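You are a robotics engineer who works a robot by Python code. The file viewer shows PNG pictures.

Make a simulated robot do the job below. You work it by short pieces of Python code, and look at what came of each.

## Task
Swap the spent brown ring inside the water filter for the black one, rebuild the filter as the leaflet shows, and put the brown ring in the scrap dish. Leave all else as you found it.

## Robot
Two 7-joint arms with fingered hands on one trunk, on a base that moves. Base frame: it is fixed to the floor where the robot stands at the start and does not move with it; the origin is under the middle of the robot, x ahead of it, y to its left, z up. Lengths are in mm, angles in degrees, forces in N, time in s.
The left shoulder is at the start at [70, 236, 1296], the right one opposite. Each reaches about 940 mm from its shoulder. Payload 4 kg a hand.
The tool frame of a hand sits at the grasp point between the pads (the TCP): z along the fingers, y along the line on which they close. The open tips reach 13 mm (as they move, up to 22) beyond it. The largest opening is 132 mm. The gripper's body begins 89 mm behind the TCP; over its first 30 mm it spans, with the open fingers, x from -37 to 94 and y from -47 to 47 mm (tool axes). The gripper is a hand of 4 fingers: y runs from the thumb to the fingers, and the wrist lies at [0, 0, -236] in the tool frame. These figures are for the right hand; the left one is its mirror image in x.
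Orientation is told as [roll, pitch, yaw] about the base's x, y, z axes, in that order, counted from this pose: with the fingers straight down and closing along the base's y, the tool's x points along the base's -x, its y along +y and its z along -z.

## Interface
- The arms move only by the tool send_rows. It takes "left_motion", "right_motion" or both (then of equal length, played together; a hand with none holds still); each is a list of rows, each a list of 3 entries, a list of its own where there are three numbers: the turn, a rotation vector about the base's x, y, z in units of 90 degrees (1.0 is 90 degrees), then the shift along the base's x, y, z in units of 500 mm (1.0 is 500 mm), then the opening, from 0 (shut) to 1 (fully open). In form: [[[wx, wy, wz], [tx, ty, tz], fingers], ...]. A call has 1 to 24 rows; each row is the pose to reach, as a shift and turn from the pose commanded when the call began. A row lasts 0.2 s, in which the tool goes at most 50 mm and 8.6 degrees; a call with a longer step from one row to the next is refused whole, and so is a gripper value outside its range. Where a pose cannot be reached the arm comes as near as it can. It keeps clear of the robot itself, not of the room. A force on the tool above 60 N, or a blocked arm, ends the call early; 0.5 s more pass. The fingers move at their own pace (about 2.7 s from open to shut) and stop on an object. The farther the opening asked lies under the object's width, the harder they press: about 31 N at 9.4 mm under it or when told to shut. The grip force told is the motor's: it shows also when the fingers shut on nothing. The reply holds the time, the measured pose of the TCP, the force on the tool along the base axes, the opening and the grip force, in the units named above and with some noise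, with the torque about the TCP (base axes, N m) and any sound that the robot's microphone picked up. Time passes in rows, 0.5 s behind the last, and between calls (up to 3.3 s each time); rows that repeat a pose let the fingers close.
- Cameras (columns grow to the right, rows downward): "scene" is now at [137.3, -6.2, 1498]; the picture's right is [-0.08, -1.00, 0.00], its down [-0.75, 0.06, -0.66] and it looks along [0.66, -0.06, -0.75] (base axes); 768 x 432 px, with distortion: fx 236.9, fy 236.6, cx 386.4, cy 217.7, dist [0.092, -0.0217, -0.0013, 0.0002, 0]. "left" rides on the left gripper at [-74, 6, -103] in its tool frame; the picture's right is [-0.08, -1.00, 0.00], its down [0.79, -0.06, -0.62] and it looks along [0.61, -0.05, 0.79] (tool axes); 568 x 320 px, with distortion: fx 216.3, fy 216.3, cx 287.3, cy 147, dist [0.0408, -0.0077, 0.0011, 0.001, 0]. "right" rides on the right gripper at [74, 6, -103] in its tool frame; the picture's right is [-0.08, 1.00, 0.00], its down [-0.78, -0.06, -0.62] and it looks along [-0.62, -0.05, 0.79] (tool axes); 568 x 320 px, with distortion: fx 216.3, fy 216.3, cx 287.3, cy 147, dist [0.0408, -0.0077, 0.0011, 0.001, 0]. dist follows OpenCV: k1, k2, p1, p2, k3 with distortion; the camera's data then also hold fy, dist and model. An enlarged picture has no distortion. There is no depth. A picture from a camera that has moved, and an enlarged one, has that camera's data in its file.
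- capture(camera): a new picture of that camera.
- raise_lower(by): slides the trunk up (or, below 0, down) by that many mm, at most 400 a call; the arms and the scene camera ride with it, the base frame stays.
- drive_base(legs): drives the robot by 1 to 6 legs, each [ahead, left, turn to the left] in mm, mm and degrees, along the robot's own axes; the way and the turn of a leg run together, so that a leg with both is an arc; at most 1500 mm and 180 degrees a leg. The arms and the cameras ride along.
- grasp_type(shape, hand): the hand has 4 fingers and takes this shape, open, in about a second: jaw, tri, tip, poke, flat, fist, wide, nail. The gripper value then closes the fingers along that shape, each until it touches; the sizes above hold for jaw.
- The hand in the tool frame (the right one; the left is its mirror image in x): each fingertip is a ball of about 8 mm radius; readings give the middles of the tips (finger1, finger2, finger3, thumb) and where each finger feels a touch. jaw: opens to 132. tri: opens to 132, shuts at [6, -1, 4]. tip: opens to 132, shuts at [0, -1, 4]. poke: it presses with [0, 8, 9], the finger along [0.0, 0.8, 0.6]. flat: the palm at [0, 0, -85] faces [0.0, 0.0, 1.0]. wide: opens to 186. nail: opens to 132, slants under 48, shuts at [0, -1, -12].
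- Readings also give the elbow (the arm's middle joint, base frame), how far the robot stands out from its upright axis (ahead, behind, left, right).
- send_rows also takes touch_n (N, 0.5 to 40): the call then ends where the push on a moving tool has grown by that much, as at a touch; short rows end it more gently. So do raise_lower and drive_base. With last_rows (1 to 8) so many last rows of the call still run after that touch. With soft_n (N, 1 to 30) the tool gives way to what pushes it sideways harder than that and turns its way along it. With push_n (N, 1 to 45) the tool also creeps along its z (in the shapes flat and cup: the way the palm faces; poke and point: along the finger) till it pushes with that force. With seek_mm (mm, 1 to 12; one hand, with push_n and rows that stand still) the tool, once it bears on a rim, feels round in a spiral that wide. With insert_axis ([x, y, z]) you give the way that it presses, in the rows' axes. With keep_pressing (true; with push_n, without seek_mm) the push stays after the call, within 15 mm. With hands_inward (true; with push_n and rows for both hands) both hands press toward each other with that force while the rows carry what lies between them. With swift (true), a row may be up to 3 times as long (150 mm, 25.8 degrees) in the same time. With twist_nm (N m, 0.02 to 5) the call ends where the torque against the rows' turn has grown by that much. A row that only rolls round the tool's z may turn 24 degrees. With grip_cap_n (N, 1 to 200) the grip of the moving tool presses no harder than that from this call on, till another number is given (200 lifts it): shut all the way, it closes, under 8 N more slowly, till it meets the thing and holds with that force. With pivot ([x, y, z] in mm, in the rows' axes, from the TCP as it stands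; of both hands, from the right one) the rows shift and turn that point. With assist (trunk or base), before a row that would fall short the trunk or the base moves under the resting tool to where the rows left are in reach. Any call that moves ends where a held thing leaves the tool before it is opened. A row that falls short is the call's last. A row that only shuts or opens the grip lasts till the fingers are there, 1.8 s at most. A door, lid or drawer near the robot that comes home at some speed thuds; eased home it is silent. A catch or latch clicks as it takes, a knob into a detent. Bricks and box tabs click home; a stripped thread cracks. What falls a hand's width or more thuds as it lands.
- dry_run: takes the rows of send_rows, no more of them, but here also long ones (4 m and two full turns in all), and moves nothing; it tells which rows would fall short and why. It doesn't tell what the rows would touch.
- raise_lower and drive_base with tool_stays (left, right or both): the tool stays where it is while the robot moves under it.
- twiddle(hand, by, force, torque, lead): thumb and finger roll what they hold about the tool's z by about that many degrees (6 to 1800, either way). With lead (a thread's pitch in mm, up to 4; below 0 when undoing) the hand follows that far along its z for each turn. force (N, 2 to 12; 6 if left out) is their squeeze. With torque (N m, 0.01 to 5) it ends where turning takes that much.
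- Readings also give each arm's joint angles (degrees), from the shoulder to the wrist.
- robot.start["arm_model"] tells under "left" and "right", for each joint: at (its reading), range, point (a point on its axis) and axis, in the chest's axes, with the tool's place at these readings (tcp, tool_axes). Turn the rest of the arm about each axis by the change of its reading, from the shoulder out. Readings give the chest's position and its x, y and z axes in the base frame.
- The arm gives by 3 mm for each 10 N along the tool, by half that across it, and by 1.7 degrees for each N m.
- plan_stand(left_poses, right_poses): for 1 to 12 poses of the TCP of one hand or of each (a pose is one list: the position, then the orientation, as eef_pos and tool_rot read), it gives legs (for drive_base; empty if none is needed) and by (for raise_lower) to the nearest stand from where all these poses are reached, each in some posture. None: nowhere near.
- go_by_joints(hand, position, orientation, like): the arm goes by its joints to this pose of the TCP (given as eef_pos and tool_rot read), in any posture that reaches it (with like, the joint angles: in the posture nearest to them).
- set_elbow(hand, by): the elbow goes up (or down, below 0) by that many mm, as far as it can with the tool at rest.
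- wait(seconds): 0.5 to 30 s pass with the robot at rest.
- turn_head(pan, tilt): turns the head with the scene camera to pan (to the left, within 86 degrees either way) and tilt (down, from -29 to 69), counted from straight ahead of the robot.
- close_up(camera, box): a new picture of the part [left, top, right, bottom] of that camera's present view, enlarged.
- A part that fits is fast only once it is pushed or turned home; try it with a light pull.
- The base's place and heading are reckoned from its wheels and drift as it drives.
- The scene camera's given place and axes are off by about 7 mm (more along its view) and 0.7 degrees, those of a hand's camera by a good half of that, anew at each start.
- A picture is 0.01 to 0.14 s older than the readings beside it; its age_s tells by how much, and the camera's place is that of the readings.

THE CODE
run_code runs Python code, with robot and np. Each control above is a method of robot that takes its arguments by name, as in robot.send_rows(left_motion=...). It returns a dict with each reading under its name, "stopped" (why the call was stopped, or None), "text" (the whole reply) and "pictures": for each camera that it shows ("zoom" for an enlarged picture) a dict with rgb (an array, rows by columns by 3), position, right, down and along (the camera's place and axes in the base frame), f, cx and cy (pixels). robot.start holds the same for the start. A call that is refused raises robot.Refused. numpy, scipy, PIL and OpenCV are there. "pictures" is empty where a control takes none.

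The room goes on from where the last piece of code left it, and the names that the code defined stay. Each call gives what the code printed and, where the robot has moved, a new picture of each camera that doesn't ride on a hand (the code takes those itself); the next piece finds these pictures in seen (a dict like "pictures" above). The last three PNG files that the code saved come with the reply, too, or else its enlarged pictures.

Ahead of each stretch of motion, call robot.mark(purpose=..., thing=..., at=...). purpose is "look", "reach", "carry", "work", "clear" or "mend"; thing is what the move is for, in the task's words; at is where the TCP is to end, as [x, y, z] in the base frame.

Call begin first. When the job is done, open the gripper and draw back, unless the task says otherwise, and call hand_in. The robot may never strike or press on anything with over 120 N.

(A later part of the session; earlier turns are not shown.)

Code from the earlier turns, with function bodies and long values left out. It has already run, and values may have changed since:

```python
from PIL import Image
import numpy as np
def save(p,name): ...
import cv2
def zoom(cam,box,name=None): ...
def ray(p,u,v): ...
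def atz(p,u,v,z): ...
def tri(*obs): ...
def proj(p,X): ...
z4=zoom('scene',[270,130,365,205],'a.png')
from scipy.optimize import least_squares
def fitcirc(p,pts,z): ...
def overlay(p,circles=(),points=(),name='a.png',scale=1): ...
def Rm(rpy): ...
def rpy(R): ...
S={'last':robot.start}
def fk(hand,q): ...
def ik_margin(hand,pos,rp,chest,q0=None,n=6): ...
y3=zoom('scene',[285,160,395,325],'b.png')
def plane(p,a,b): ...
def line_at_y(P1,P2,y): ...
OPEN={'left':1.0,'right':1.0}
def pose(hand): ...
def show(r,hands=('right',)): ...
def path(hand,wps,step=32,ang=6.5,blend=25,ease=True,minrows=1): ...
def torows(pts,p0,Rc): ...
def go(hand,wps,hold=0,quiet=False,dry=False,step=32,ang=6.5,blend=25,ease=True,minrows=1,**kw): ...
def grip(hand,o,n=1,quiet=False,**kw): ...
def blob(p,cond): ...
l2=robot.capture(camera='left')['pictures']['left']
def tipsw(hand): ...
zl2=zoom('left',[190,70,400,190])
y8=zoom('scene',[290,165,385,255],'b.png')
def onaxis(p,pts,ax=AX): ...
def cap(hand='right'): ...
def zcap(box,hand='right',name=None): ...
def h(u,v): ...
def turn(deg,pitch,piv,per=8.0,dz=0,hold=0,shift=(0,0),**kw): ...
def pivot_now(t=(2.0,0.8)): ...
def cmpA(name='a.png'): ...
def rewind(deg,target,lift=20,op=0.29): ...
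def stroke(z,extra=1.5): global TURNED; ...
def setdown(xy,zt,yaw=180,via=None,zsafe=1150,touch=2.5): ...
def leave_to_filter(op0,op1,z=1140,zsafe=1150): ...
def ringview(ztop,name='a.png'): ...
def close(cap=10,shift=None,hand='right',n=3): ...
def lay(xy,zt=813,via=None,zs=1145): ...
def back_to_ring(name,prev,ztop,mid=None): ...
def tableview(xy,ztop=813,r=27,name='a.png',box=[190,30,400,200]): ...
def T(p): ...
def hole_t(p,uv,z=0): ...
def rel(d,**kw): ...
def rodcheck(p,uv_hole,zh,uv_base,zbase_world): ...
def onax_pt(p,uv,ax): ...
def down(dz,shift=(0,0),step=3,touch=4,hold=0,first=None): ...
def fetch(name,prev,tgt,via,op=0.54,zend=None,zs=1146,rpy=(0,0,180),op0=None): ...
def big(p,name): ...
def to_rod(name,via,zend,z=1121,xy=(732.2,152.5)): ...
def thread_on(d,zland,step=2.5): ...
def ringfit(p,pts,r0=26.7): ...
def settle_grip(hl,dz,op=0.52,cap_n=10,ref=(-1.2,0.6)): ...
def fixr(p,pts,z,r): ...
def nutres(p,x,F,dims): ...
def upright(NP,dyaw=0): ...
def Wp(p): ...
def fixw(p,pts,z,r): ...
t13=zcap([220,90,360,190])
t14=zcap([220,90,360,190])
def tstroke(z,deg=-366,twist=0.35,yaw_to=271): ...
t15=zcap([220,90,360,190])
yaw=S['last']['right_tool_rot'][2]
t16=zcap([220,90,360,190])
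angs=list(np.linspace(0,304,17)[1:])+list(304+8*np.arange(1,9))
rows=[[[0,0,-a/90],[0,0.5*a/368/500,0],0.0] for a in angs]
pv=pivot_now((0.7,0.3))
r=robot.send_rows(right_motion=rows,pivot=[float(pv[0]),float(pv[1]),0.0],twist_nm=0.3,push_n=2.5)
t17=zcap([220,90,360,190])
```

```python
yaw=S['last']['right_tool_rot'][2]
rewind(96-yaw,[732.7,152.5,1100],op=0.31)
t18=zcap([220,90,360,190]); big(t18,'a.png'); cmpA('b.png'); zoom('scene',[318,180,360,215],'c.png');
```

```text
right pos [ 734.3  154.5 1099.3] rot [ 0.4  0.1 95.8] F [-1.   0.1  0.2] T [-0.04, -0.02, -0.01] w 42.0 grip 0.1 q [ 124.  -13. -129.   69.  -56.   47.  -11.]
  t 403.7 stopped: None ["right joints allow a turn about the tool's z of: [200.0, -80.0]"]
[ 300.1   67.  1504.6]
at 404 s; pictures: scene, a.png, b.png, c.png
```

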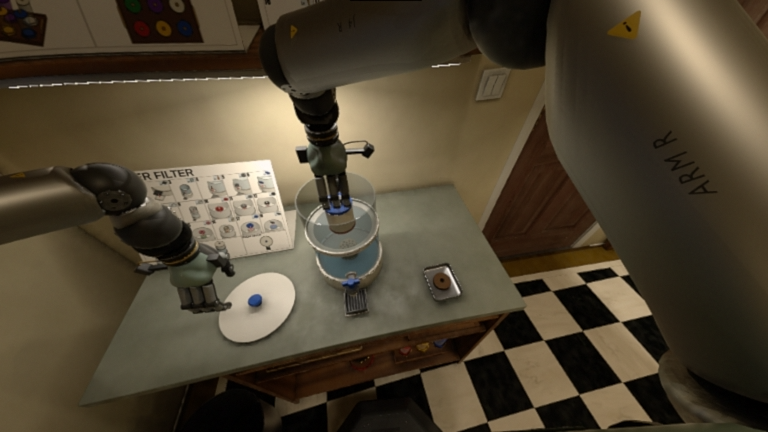

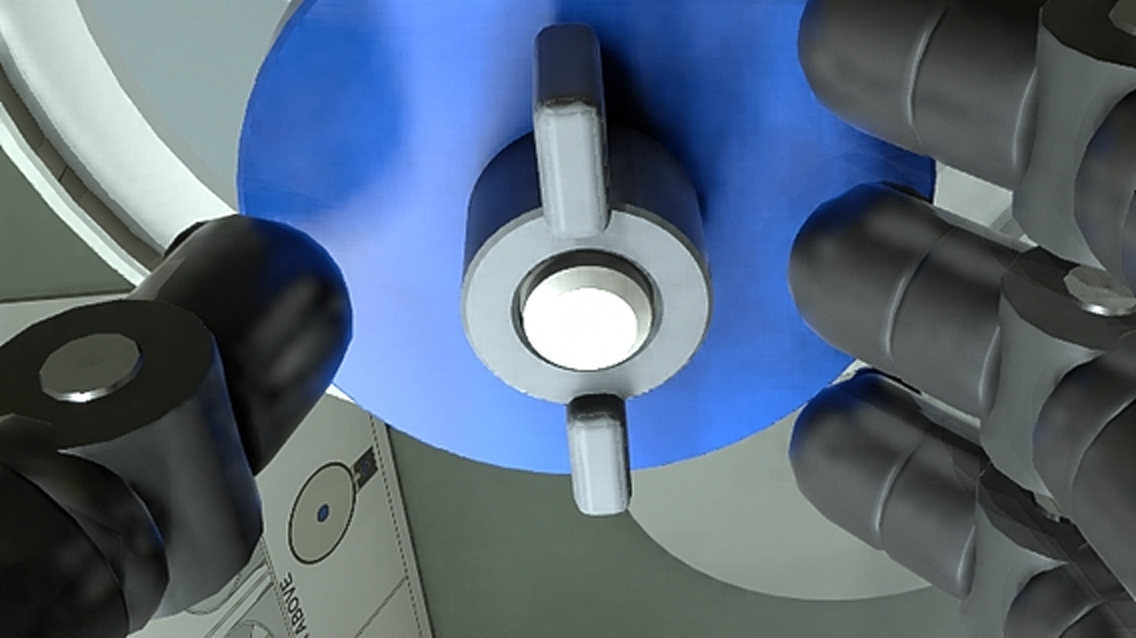

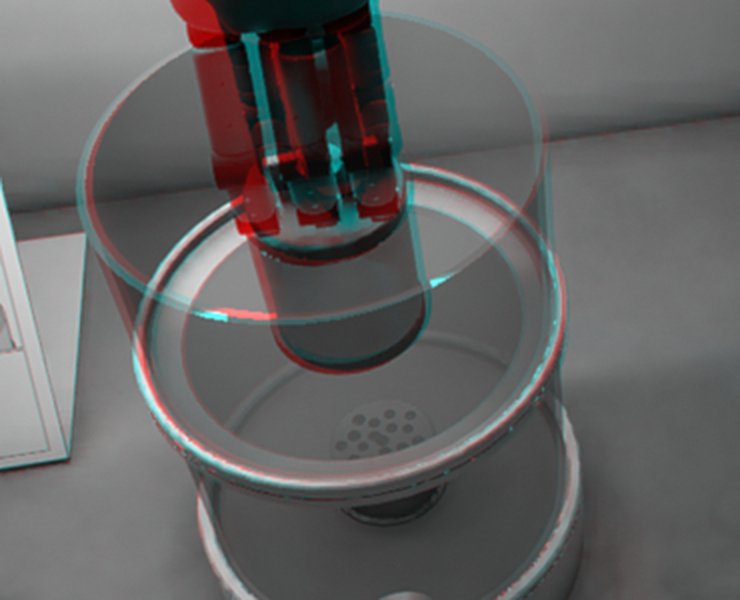

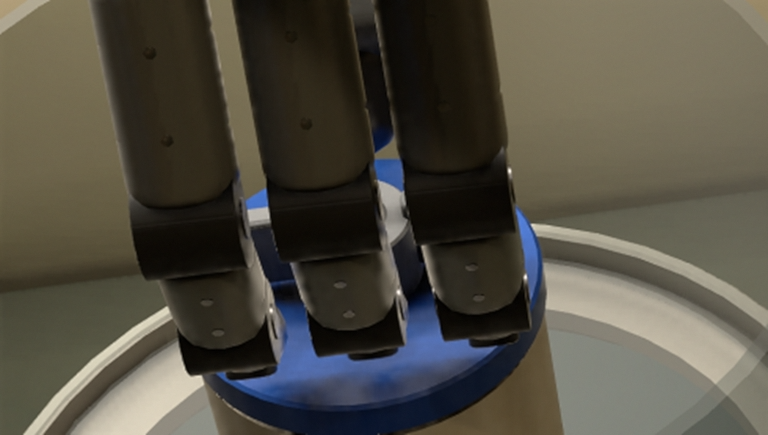

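```python
hl=hole_t(t18,h(586,304),2.5); print(hl)
R=pose('right')[1]; d=R@np.array([hl[0]+0.5,hl[1]-1.5,0]); d[2]=-2.5; print(d)
close(25,tuple(d),n=5)
zE=zoom('scene',[295,170,395,320])
pv=pivot_now((-0.5,0))
rows=[[[0,0,-a/90],[0,-1.0*a/144/500,0],0.0] for a in 6*np.arange(1,25)]
r=robot.send_rows(right_motion=rows,pivot=[float(pv[0]),float(pv[1]),0.0],twist_nm=0.3,push_n=2); S['last']=r; show(r)
t19=zcap([220,90,360,190]); big(t19,'a.png'); cmpA('b.png'); zoom('scene',[318,180,360,215],'c.png');
```

```text
[-1.9  3.2  2.5]
[-1.9  1.3 -2.5]
right pos [ 730.4  155.4 1095.8] rot [ 0.5  0.2 95.8] F [-0.7 -1.  -0.5] T [0.01, 0.01, -0.01] w 16.4 grip 25.2 q [ 124.  -13. -128.   69.  -56.   47.  -11.]
  t 406.3 stopped: None ['left_mean force: [0.02, 0.08, 0.07]', 'right_mean force: [-0.55, -0.21, 0.2]', 'right_touch: [[23.5, 2.2, 5.6], [0.1, 10.8, 3.3], [-23.2, 2.5, 4.9], [-1.0, -13.4, 2.7]]', "right joints allow a turn about the tool's z of: [200.0, -80.0]"]
[[23.3, 7.3, 5.2], [-0.3, 16.4, 3.8], [-23.2, 8.1, 4.2], [-0.1, -19.4, 3.5]]
right pos [ 730.1  156.  1095.3] rot [  0.1   0.2 -47.5] F [0.5 0.5 2.4] T [0.0, -0.08, 0.29] w 15.1 grip 25.0 q [ 110.  -10. -105.   59.  -85.   26.  115.]
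  t 414.3 stopped: None ['right_touch: [[21.6, -3.2, 4.4], [0.4, 10.0, 4.0], [-23.4, 5.9, 5.3], [-1.7, -13.3, 3.2]]', "right joints allow a turn about the tool's z of: [50.0, -210.0]"]
[ 300.1   67.  1504.6]
at 414 s; pictures: scene, a.png, b.png, c.png
```

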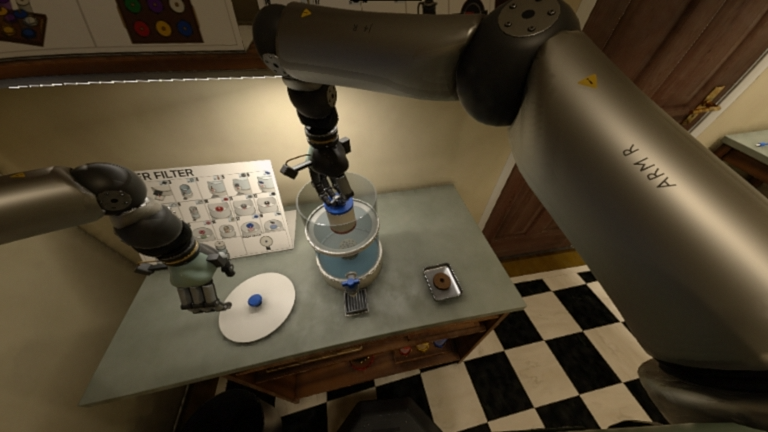

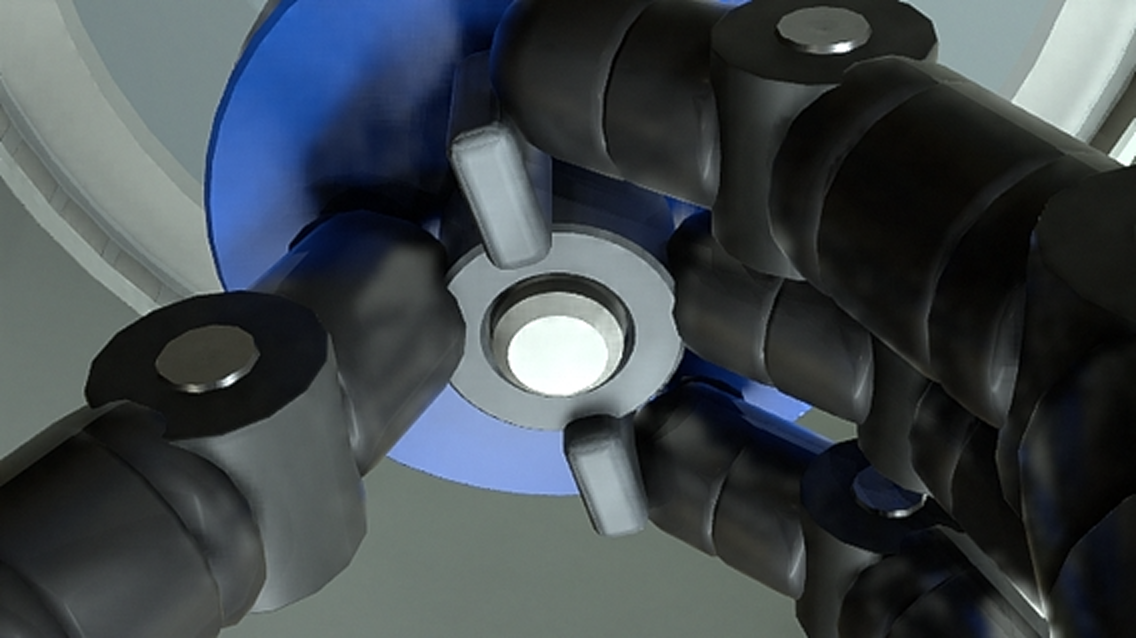

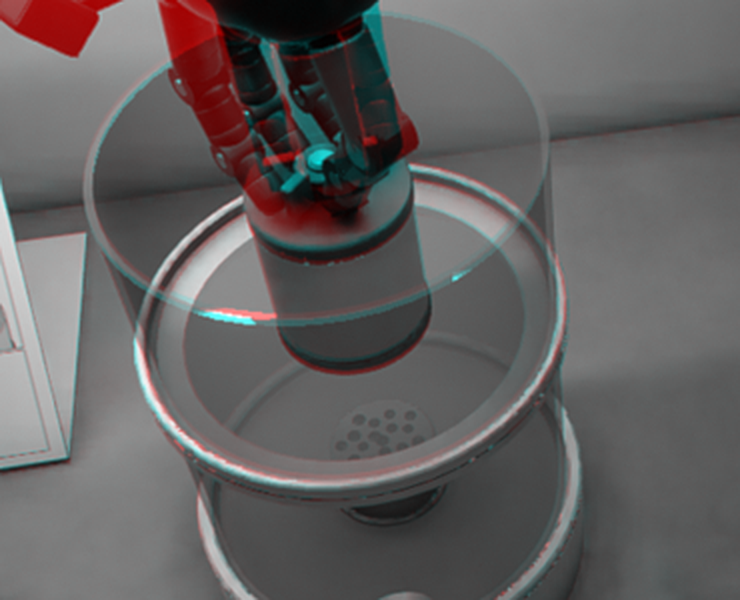

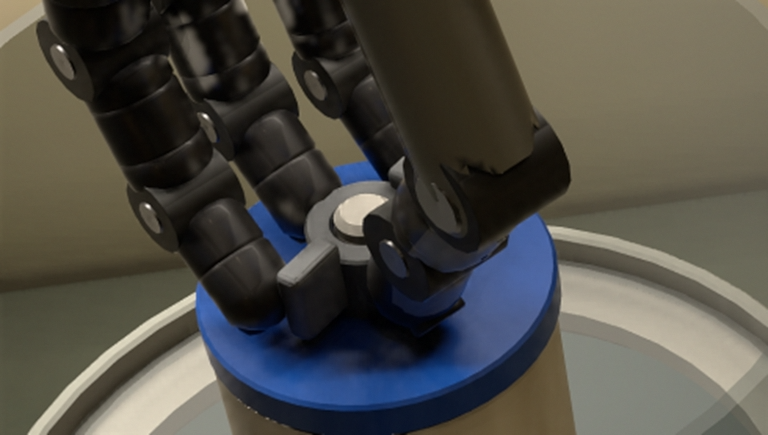

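```python
zF=zoom('scene',[295,190,395,265])
pv=pivot_now((-1.0,0))
rows=[[[0,0,-a/90],[0,0,0],0.0] for a in (2,4,6,8,10,12,12,12)]
r=robot.send_rows(right_motion=rows,pivot=[float(pv[0]),float(pv[1]),0.0],twist_nm=0.15); S['last']=r; show(r)
t20=zcap([220,90,360,190]); big(t20,'a.png'); cmpA('b.png')
zG=zoom('scene',[295,190,395,265])
Image.fromarray(np.vstack([zF['rgb'],zG['rgb']]).astype(np.uint8)).save('c.png')
```

```text
right pos [ 730.8  154.9 1094.6] rot [  0.1   0.  -59.6] F [-0.8 -0.2  0.7] T [0.05, -0.04, 0.17] w 15.1 grip 24.6 q [ 114.  -10. -112.   62.  -78.   33.  131.]
  t 416.0 stopped: None ['left_mean force: [0.1, -0.09, 0.19]', 'right_mean force: [0.02, 0.4, 0.78]', 'right_touch: [[22.4, -2.8, 3.4], [-0.2, 9.8, 3.9], [-24.3, 4.8, 5.3], [-1.0, -13.8, 3.4]]', "right joints allow a turn about the tool's z of: [40.0, -170.0]"]
[ 300.1   67.3 1505. ]
at 416 s; pictures: scene, a.png, b.png, c.png
```

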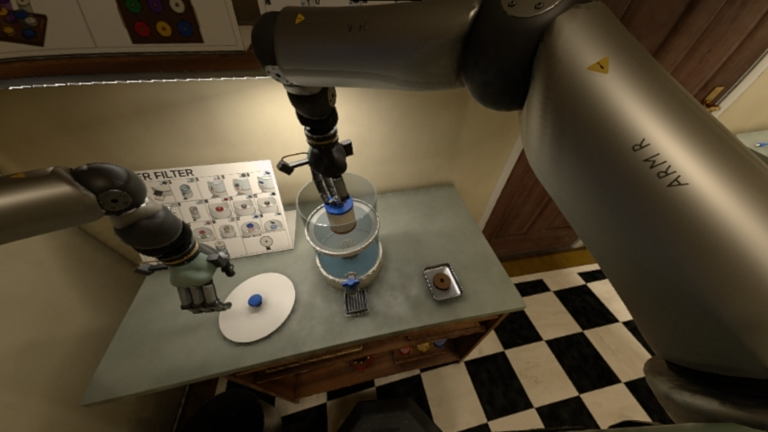

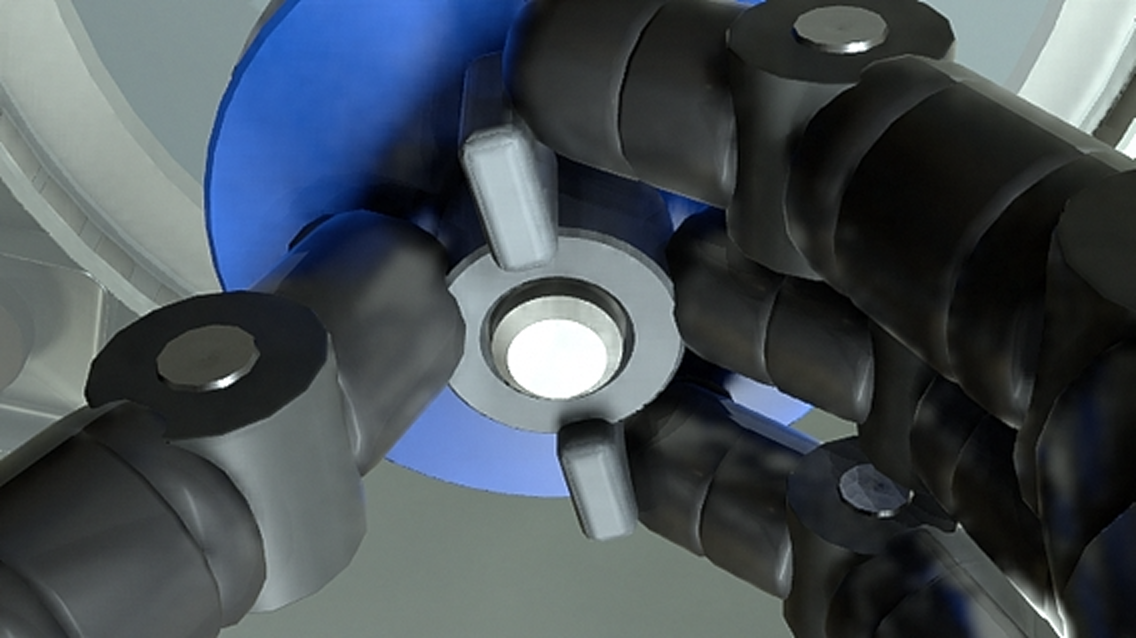

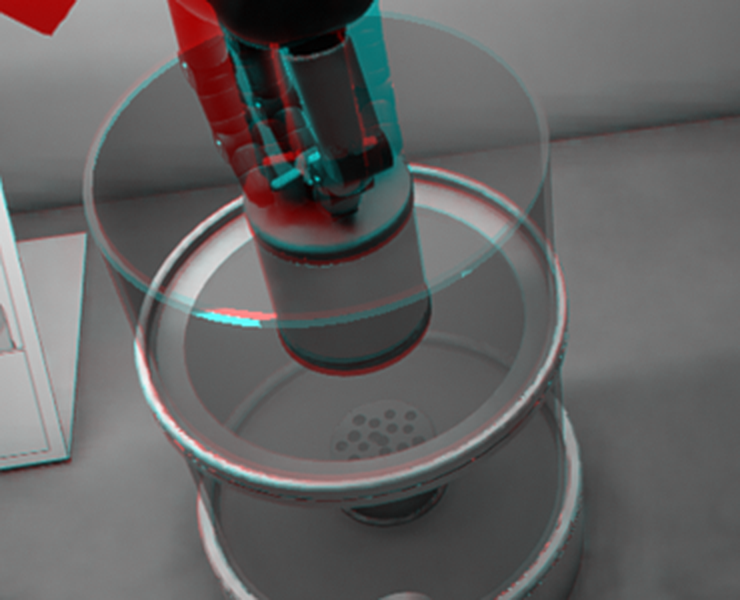

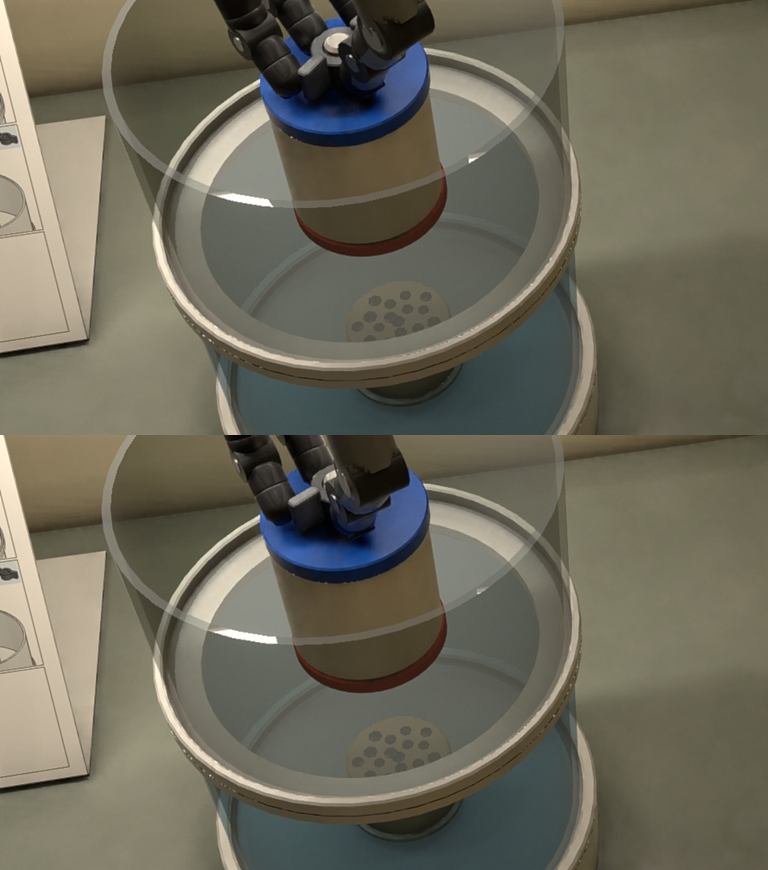

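```python
pv=pivot_now((-1.0,0))
rows=[[[0,0,-a/90],[0,0,0],0.0] for a in (0,0,0,0,0,1.5,3,4.5,6,7.5,9,10.5,12,13.5,15,16.5,18,18)]
r=robot.send_rows(right_motion=rows,pivot=[float(pv[0]),float(pv[1]),0.0],twist_nm=0.3,push_n=10,grip_cap_n=35); S['last']=r; show(r)
t21=zcap([220,90,360,190]); big(t21,'a.png'); cmpA('b.png')
```

```text
right pos [ 731.6  155.9 1093.4] rot [  0.5   0.3 -77.2] F [ 0.6  1.  10.2] T [-0.08, -0.08, 0.44] w 15.2 grip 31.2 q [ 112.   -9. -108.   61.  -81.   29.  147.]
  t 422.2 stopped: None ['right_touch: [[20.8, -4.1, 3.8], [0.8, 10.2, 3.8], [-24.4, 7.6, 5.3], [-0.8, -13.3, 1.5]]', "right joints allow a turn about the tool's z of: [20.0, -190.0]"]
[ 298.9   66.9 1505.2]
at 422 s; pictures: scene, a.png, b.png
```

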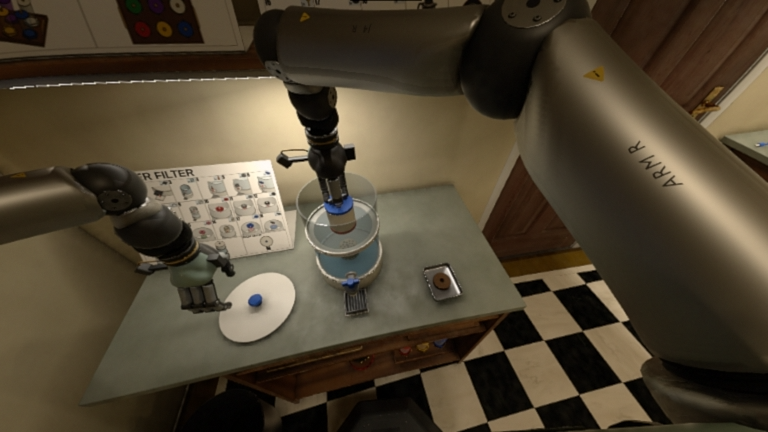

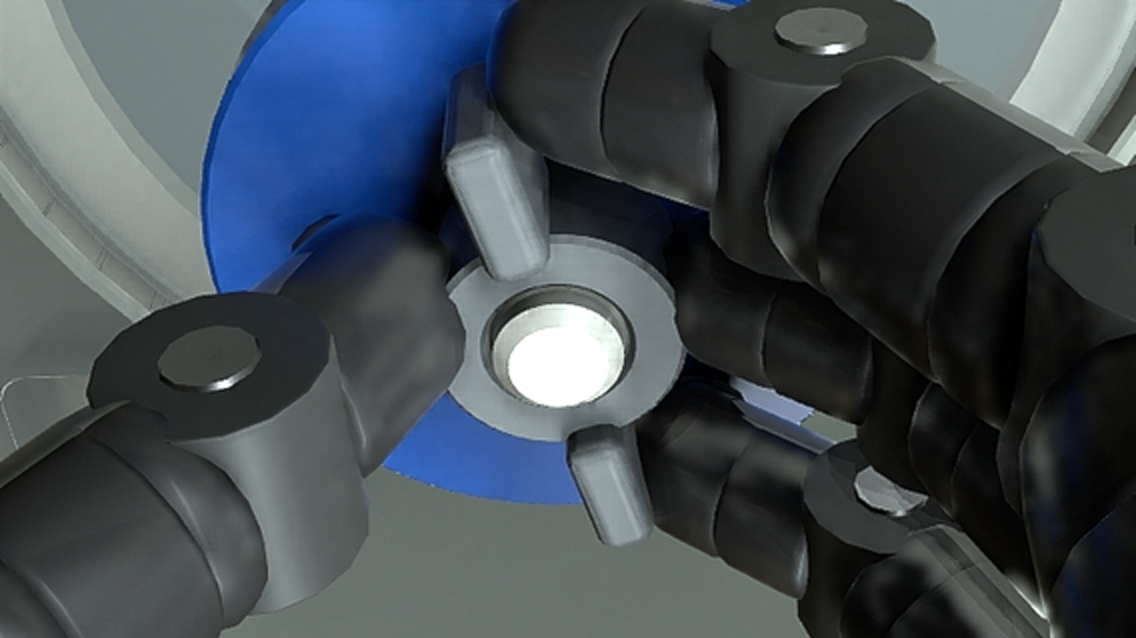

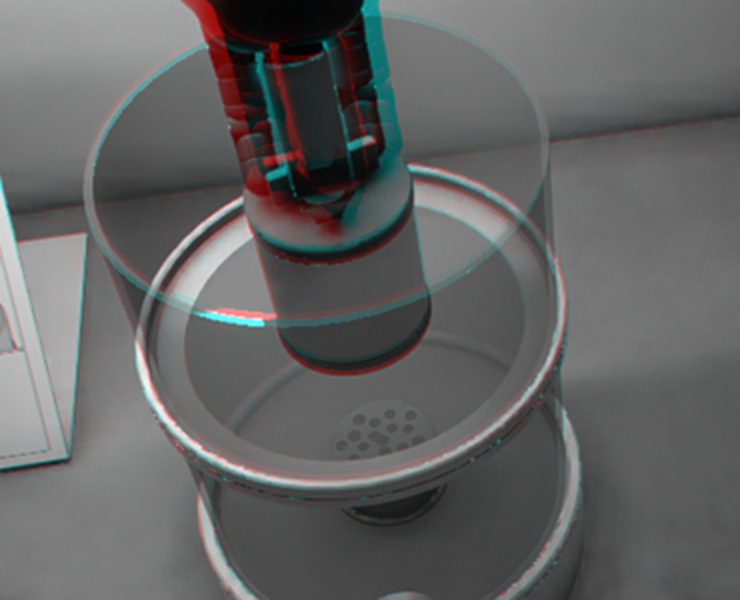

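```python
p=pose('right')[0]
robot.mark(purpose='clear',thing='wing nut',at=[600,-130,1120])
r=robot.send_rows(right_motion=[[[0,0,2/90],[0,0,3/500],0.0],[[0,0,2/90],[0,0,3/500],0.32]]); S['last']=r; OPEN['right']=0.32
def go2(wl,wr,step=32,blend=20):
    a=path('left',wl,step=step,blend=blend); b=path('right',wr,step=step,blend=blend); n=max(len(a),len(b))
    a=path('left',wl,step=step,blend=blend,minrows=n); b=path('right',wr,step=step,blend=blend,minrows=n)
    assert len(a)==len(b)<=24,(len(a),len(b))
    r=robot.send_rows(left_motion=torows(a,*pose('left')),right_motion=torows(b,*pose('right'))); S['last']=r
    OPEN['left']=a[-1][2]; OPEN['right']=b[-1][2]; show(r,('left','right')); return r
robot.mark(purpose='reach',thing='lid knob',at=[613,409,828])
go2([([613,409,890],[0,0,90],0.47),([613,409,858],None,0.45)],[([p[0],p[1],1150],[0,0,-72],0.45),([660,20,1150],[0,0,-35],0.7),([590,-140,1120],[0,0,0],0.9)])
l3=zcap([190,50,400,190],hand='left'); overlay(l3,points=list(tipsw('left')),name='a.png',scale=2)
s20=zoom('scene',[318,185,360,215],'b.png'); s21=zoom('scene',[290,165,385,255],'c.png')
```

```text
left pos [613.2 408.1 856.4] rot [ 0.  -0.2 90.2] F [ 0.3 -0.1  0.2] T [-0.04, 0.0, 0.0] w 60.9 grip 0.1 q [  95.   58. -121.  109.  -63.   -6.  -41.]
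right pos [ 589.1 -142.3 1118.6] rot [-0.3  0.   0. ] F [1.1 0.1 0.6] T [0.04, -0.02, -0.02] w 119.3 grip 0.0 q [ 141.   41. -128.  127.  -67.   28.   79.]
  t 428.1 stopped: None ["left joints allow a turn about the tool's z of: [130.0, -210.0]", "right joints allow a turn about the tool's z of: [90.0, -250.0]"]
at 428 s; pictures: scene, a.png, b.png, c.png
```

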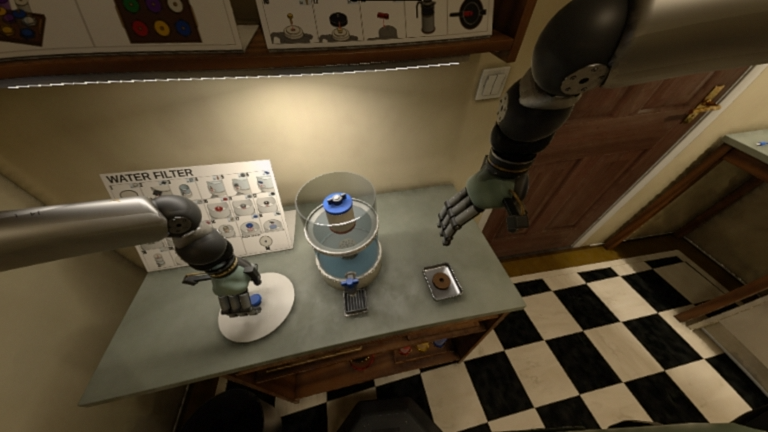

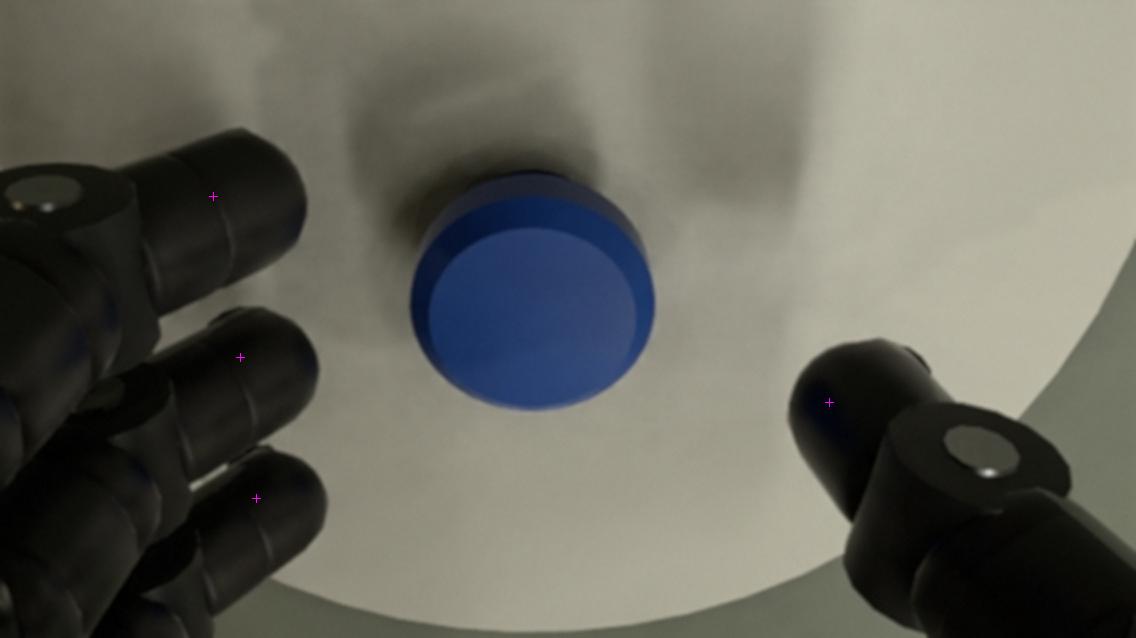

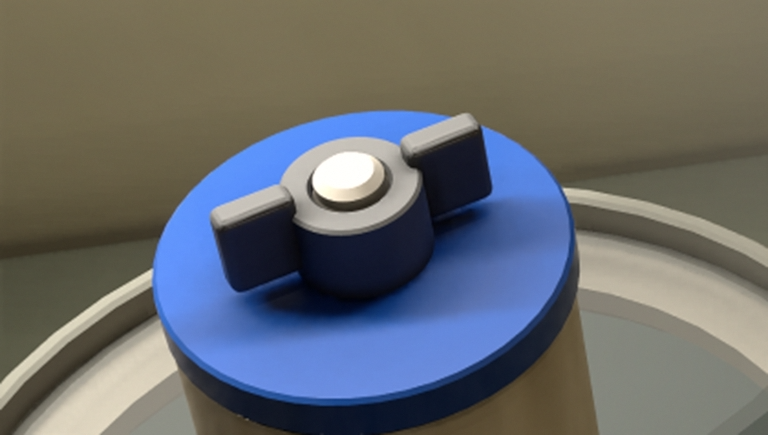

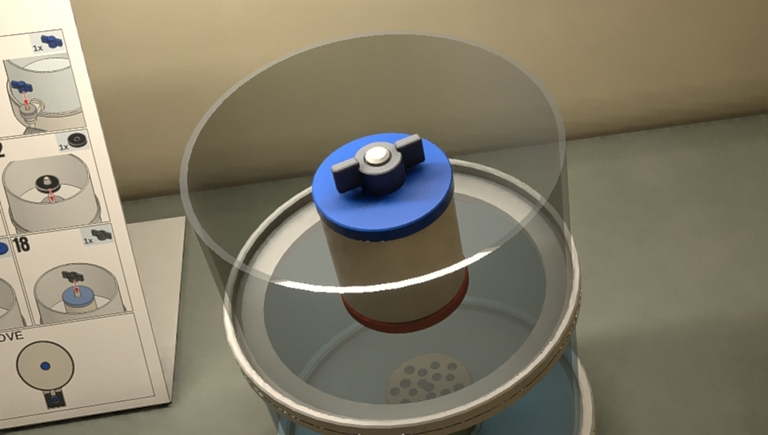

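```python
CPL=l3['tcp'][1].T@(np.array(l3['position'])-l3['tcp'][0]); CAL={k:l3['tcp'][1].T@np.array(l3[k]) for k in ('right','down','along')}; print(CPL)
CPL=np.array([-74.,6,-103.3])
def TL(p):
    q=dict(p); q['position']=CPL; q.update(CAL); return q
ref=[h(*q) for q in [(378,410),(657,405),(520,300),(517,517),(420,488),(615,487),(420,335),(615,330)]]
now=[h(*q) for q in [(429,317),(636,314),(533,228),(533,407),(460,381),(606,379),(460,254),(606,252)]]
for z in (-8,-6,-4): print('ref',z,fitcirc(TL(zl2),ref,z))
for z in (20,22,24,26): print('now',z,fitcirc(TL(l3),now,z))
```

```text
[ -74.5    4.9 -103. ]
ref -8 (array([1.5, 1.3]), np.float64(14.590552778876184), np.float64(0.2979246439958807))
ref -6 (array([3.1, 1.2]), np.float64(14.896755355557744), np.float64(0.30417699749000526))
ref -4 (array([4.6, 1.1]), np.float64(15.2029579322393), np.float64(0.3104293509841618))
now 20 (array([0.5, 0.5]), np.float64(14.933513422711913), np.float64(0.20063390516667745))
now 22 (array([1.7, 0.4]), np.float64(15.175743972958653), np.float64(0.20388830752136755))
now 24 (array([2.9, 0.3]), np.float64(15.417974523205402), np.float64(0.20714270987607541))
now 26 (array([4.1, 0.2]), np.float64(15.660205073452149), np.float64(0.21039711223074065))
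at 428 s; pictures: none, as the robot has not moved
```

```python
p=pose('left')[0]
go('left',[(p+[-0.5,-0.2,-27.5],[0,0,90],0.38)],step=12,quiet=True)
close(18,hand='left',n=6)
LG=pose('left')[0].copy()
l4=zcap([190,70,400,190],hand='left'); big(l4,'a.png')
```

```text
left pos [612.5 408.5 830.8] rot [-0.1  0.  89.7] F [-0.1 -0.1  0.6] T [-0.01, -0.02, 0.0] w 16.7 grip 11.5 q [  91.   57. -122.  106.  -60.   -8.  -43.]
  t 432.1 stopped: None ['left_mean force: [-0.22, 0.04, -0.06]', 'left_touch: [[-16.8, 8.4, -1.6], [0.4, 17.8, -1.0], -, [0.1, -14.0, -1.6]]', 'right_mean force: [0.04, 0.03, -0.07]', "left joints allow a turn about the tool's z of: [130.0, -220.0]"]
[[-23.1, 4.8, 5.0], [-0.2, 21.7, 5.0], [24.0, 4.8, 4.5], [0.1, -20.2, 2.5]]
at 432 s; pictures: scene, a.png
```

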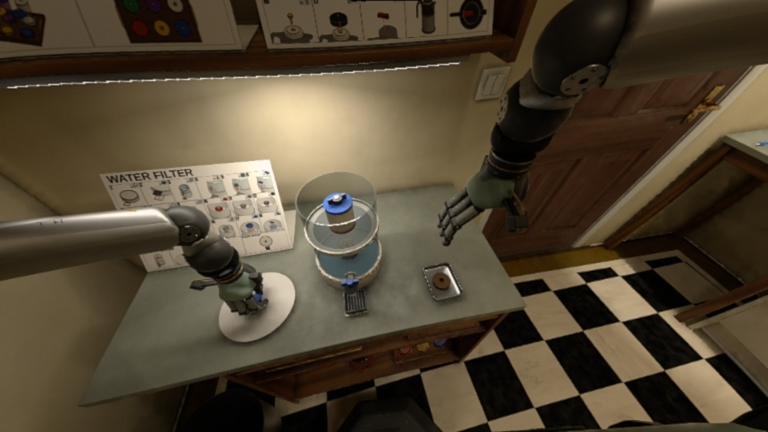

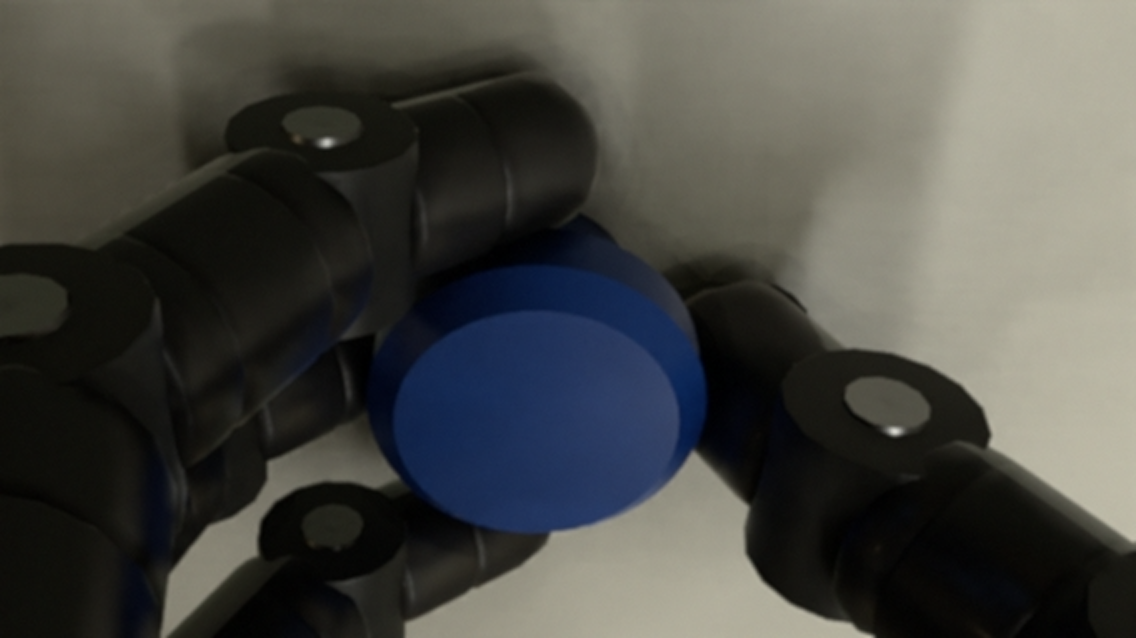

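```python
robot.mark(purpose='carry',thing='lid',at=[732,150,1127])
p=pose('left')[0]
go('left',[(p+[0,0,15],None)],step=6,quiet=True)
go('left',[([615,408,1080],[0,0,90]),([640,380,1160],None),([725,175,1165],None),([732,150,1160],None),([732,150,1143],None)],blend=25,step=30,hold=2)
print(S['last']['left_fingertips'])
l5=cap('left'); big(l5,'a.png'); s22=zoom('scene',[283,150,390,240],'b.png'); pr5=cap('right'); save(pr5,'c.png')
```

```text
left pos [ 731.7  150.1 1142.4] rot [ 0.2  0.2 90.3] F [ 0.4 -0.6 -1.1] T [-0.02, 0.0, 0.02] w 10.6 grip 17.2 q [ 127.   13. -121.   86.  -71.   37.  -20.]
  t 439.6 stopped: None ['left_mean force: [0.16, 0.06, -1.85]', 'left_touch: [[-18.9, 6.2, -2.4], [-0.2, 17.6, 1.1], -, [-0.9, -13.4, -0.4]]', 'right_mean force: [0.15, 0.05, -0.16]', "left joints allow a turn about the tool's z of: [170.0, -190.0]"]
[[-23.4, 1.8, 5.1], [0.0, 21.1, 4.9], [23.3, -3.0, 1.4], [-0.1, -16.8, 3.3]]
at 440 s; pictures: scene, a.png, b.png, c.png
```

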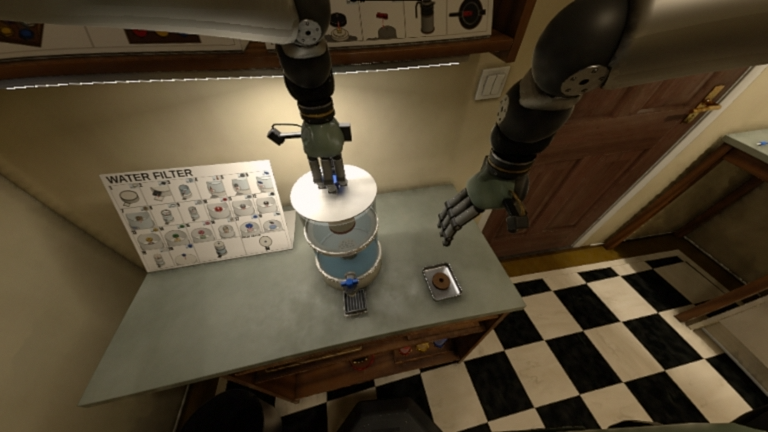

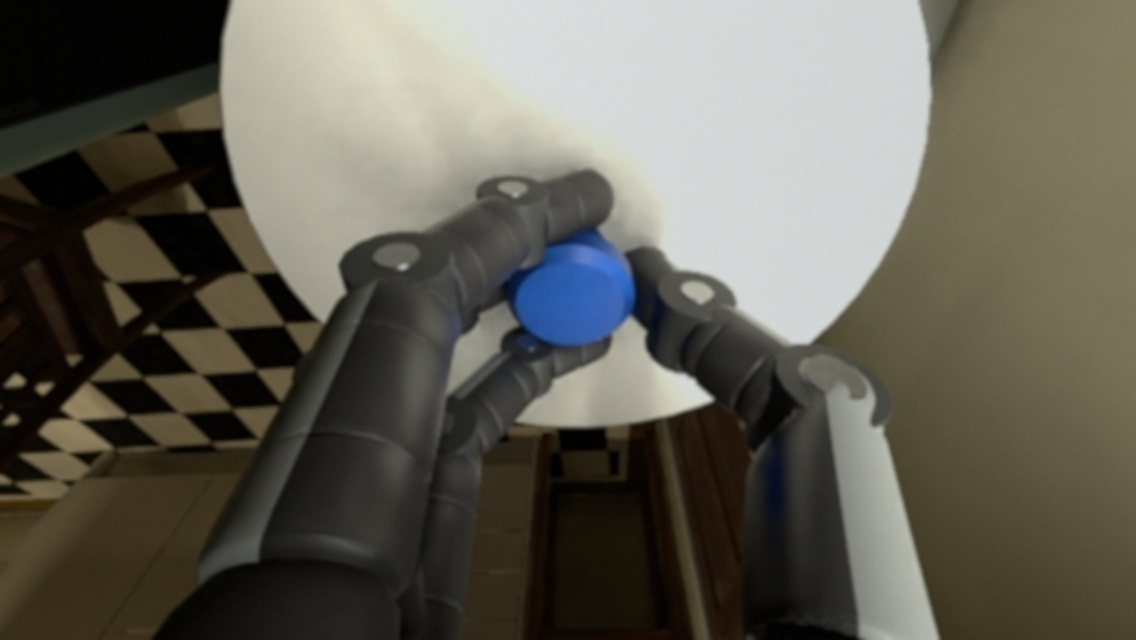

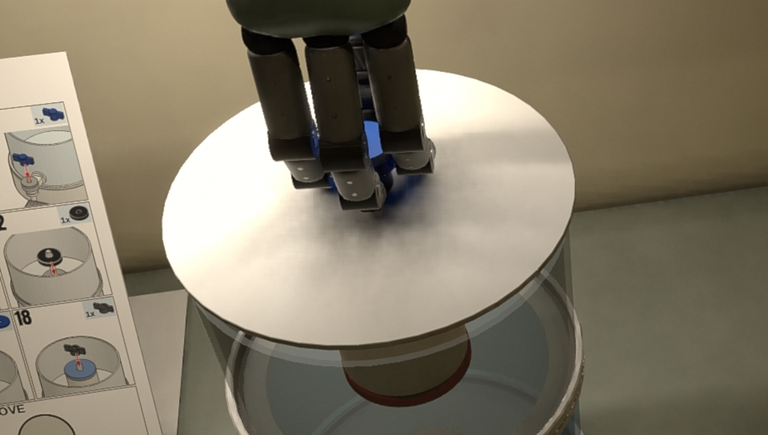

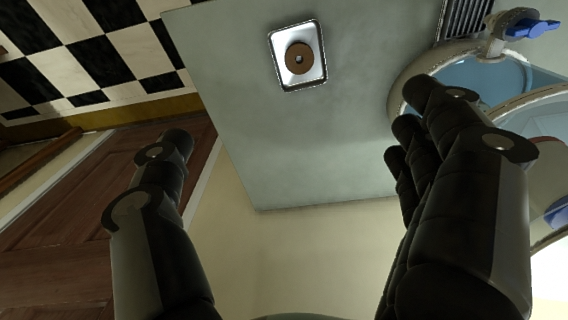

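```python
from scipy.ndimage import map_coordinates, gaussian_filter
def circ3(c,n,r,t):
    n=np.array(n,float);n/=np.linalg.norm(n);a=np.cross([0,1,0],n);a/=np.linalg.norm(a);b=np.cross(n,a)
    return np.array(c)+r*(np.outer(np.cos(t),a)+np.outer(np.sin(t),b))
def edges(p,c,n,r,w=14,skip=None,sign=-1,thr=6):
    g=gaussian_filter(np.asarray(p['rgb']).astype(float).mean(2),0.8); t=np.linspace(0,2*np.pi,120,endpoint=False)
    A=proj(p,circ3(c,n,r,t)); B=proj(p,circ3(c,n,r+1,t)); out=[]
    for a,b in zip(A,B):
        d=(b-a)/np.linalg.norm(b-a); s=np.arange(-w,w,0.25); P=a+np.outer(s,d)
        if P[:,0].min()<1 or P[:,1].min()<1 or P[:,0].max()>g.shape[1]-2 or P[:,1].max()>g.shape[0]-2: continue
        if skip and skip(a): continue
        v=np.gradient(map_coordinates(g,[P[:,1],P[:,0]],order=1),0.25)*sign; i=v.argmax()
        if v[i]>thr: out.append(P[i])
    return np.array(out)
def cres(p,E,c,n,r):
    n=np.array(n,float);n/=np.linalg.norm(n);res=[]
    for u,v in E:
        o,d=ray(p,u,v);t=((np.array(c)-o)@n)/(d@n);res.append(np.linalg.norm(o+t*d-c)-r)
    return np.array(res)
for nm,pp in (('y3',y3),('z4',z4)):
    E0=edges(pp,[736,151,1103],[0,0,1],97.5)
    s=least_squares(lambda v:cres(pp,E0,[736,v[0],v[1]],[v[3],v[4],1],v[2]),[151,1103,97,0,0],loss='soft_l1',f_scale=0.3); print(nm,len(E0),s.x[:3],np.degrees(s.x[3:]),np.median(np.abs(s.fun)))
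    if nm=='y3': L0=s.x
sk=lambda a:(235<a[0]<440 and a[1]<130)
E=edges(s22,[735,151,1117],[0,0,1],97,w=18,skip=sk)
s=least_squares(lambda v:cres(s22,E,v[:3],[v[3],v[4],1],L0[2]),[735,151,1117,0,0],loss='soft_l1',f_scale=0.3); print('now',len(E),s.x[:3],np.degrees(s.x[3:]),np.median(np.abs(s.fun))); L1=s.x
im=np.ascontiguousarray(np.asarray(s22['rgb']).astype(np.uint8))
for a in E: cv2.circle(im,(int(a[0]),int(a[1])),1,(255,0,0),-1)
Image.fromarray(im).save('a.png')
print('rim first',onaxis(y8,[(184,180),(569,143),(400,33),(350,292)]),'rim now',fitcirc(s21,[(181,180),(565,143),(397,33),(347,292)],1097.5),fitcirc(y8,[(184,180),(569,143),(400,33),(350,292)],1097.5))
lp=[h(*q) for q in [(228,5),(220,80),(232,170),(265,245),(315,315),(520,424),(590,428),(660,421),(710,405),(822,335),(880,262),(918,180),(932,95),(921,10)]]
s=least_squares(lambda v:cres(TL(l5),lp,v[:3],[v[3],v[4],1],L0[2]),[0,0,24,0,0]); print('left cam',s.x[:3],np.degrees(s.x[3:]),np.abs(s.fun).max())
lp0=[(117,3),(113,40),(120,85),(133,115),(245,206),(285,210),(330,205),(412,150),(440,110),(455,60),(453,5)]
s=least_squares(lambda v:cres(TL(l2),lp0,v[:3],[v[3],v[4],1],L0[2]),[0,0,24,0,0]); print('left cam first',s.x[:3],np.degrees(s.x[3:]),np.abs(s.fun).max())
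```

```text
y3 120 [ 151.2 1103.    99.9] [0.6 0.3] 0.1396510393085535
z4 120 [ 149.4 1102.    99.4] [0.6 0.4] 0.1003100601378435
now 96 [ 732.9  150.9 1121.9] [0.1 0. ] 0.07391004525297973
rim first {'z': np.float64(1097.5), 'c': array([735.9, 150.6]), 'r': 95.7, 'e': 1.2} rim now (array([736.1, 151.9]), np.float64(95.73414962010395), np.float64(1.0565248499003985)) (array([735.9, 150.6]), np.float64(95.73697935765578), np.float64(1.2288449941870567))
left cam [-2.4  2.3 17. ] [ 0.5 -1.7] 0.6423765504759018
left cam first [-8.7  1.4 23.9] [5.2 0.6] 1.076098002400471
at 440 s; pictures: a.png
```

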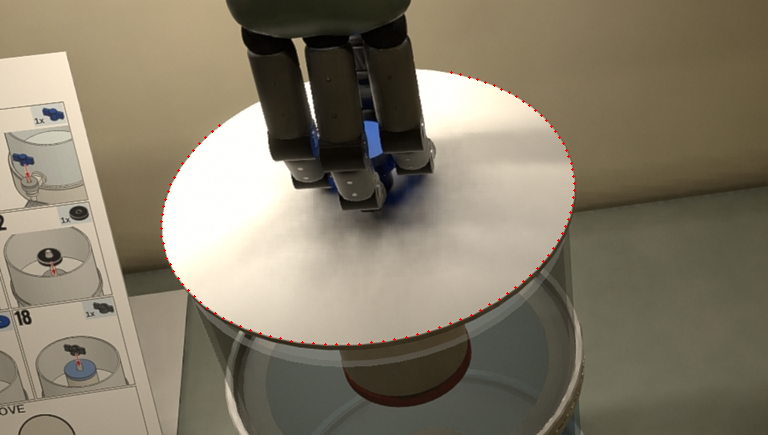

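```python
rows=[[[0,0,0],[2.2/500,1.3/500,-z/500],0.0] for z in (0.5,2.5,4.5,6.5,8.5,10.5,12.5,14.5,16.5,18.5,20.5,22.5,24)]
r=robot.send_rows(left_motion=rows,touch_n=4); S['last']=r; show(r,('left',))
s23=zoom('scene',[283,150,390,240],'a.png')
sk=lambda a:(235<a[0]<440 and a[1]<170)
E=edges(s23,[736,152,1104],[0,0,1],99,w=18,skip=sk)
s=least_squares(lambda v:cres(s23,E,v[:3],[v[3],v[4],1],L0[2]),[735,151,1105,0,0],loss='soft_l1',f_scale=0.3); print('now',len(E),s.x[:3],np.degrees(s.x[3:]),np.median(np.abs(s.fun)))
```

```text
left pos [ 734.4  151.  1122.9] rot [ 0.1  0.2 90.3] F [-0.7  0.1 -0.7] T [-0.04, -0.04, -0.03] w 10.5 grip 18.3 q [ 125.   13. -121.   87.  -70.   35.  -19.]
  t 442.7 stopped: stopped in row 13 (left hand): the force on the tool changed by as much as was asked; the commanded pose now lies on the row's line, as far along as the tool got ['left_touch: [[-17.7, 6.6, -3.2], [-0.1, 18.5, 1.1], -, [-1.8, -14.0, 1.5]]', "left joints allow a turn about the tool's z of: [170.0, -190.0]", "stopped in row 13 (left hand): the force on the tool changed by as much as was asked; the commanded pose now lies on the row's line, as far along as the tool got"]
now 97 [ 735.5  151.7 1102.3] [0.6 0.4] 0.07501307706456828
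at 443 s; pictures: scene, a.png
```

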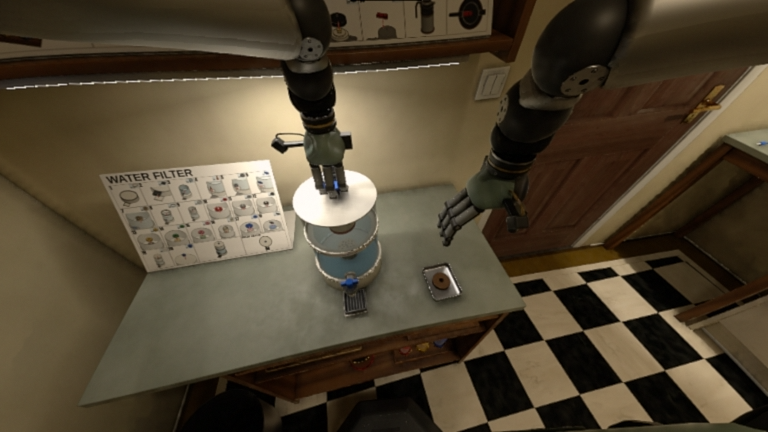

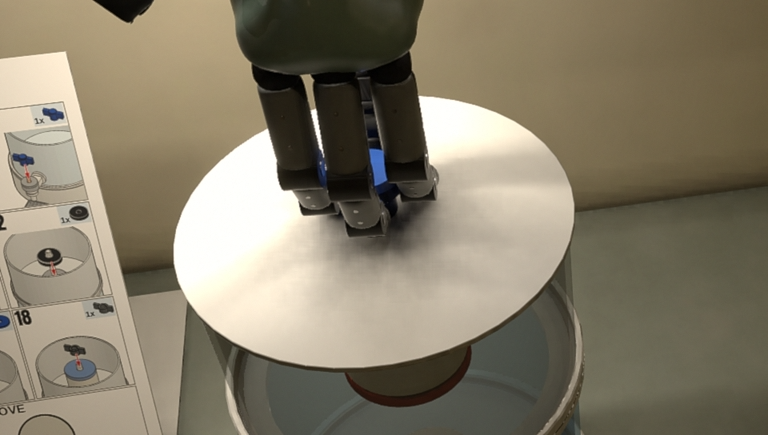

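```python
p=pose('left')[0]
robot.mark(purpose='clear',thing='lid',at=[570,380,1210])
grip('left',0.45,quiet=True)
go('left',[(p+[0,0,60],None,0.55),([660,250,1205],None,0.8),([570,380,1210],None,1.0)],blend=20)
f1=zoom('scene',[285,160,395,325],'a.png'); f2=zoom('scene',[370,215,535,330],'b.png')
f3=zoom('scene',[283,150,390,240])
E=edges(f3,[736,152,1103],[0,0,1],99,w=14)
s=least_squares(lambda v:cres(f3,E,v[:3],[v[3],v[4],1],L0[2]),[735,151,1105,0,0],loss='soft_l1',f_scale=0.3); print('lid',len(E),s.x[:3],np.degrees(s.x[3:]))
Image.fromarray(np.vstack([y3['rgb'],f1['rgb']]).astype(np.uint8)).save('c.png')
print('tap first',atz(y3,411,319,930),'tray first',atz(y3,458,398,790))
```

```text
left pos [ 569.9  381.2 1208.8] rot [ 0.2  0.2 90.3] F [-0.6  0.8  1.1] T [0.01, -0.03, -0.02] w 132.1 grip 0.1 q [ 158.   52. -133.  123.  -84.   39.  -32.]
  t 448.3 stopped: None ["left joints allow a turn about the tool's z of: [140.0, -200.0]"]
lid 120 [ 735.2  151.2 1102.5] [0.5 0.4]
tap first [590.2 132.7 930. ] tray first [562.   95.8 790. ]
at 448 s; pictures: scene, a.png, b.png, c.png
```

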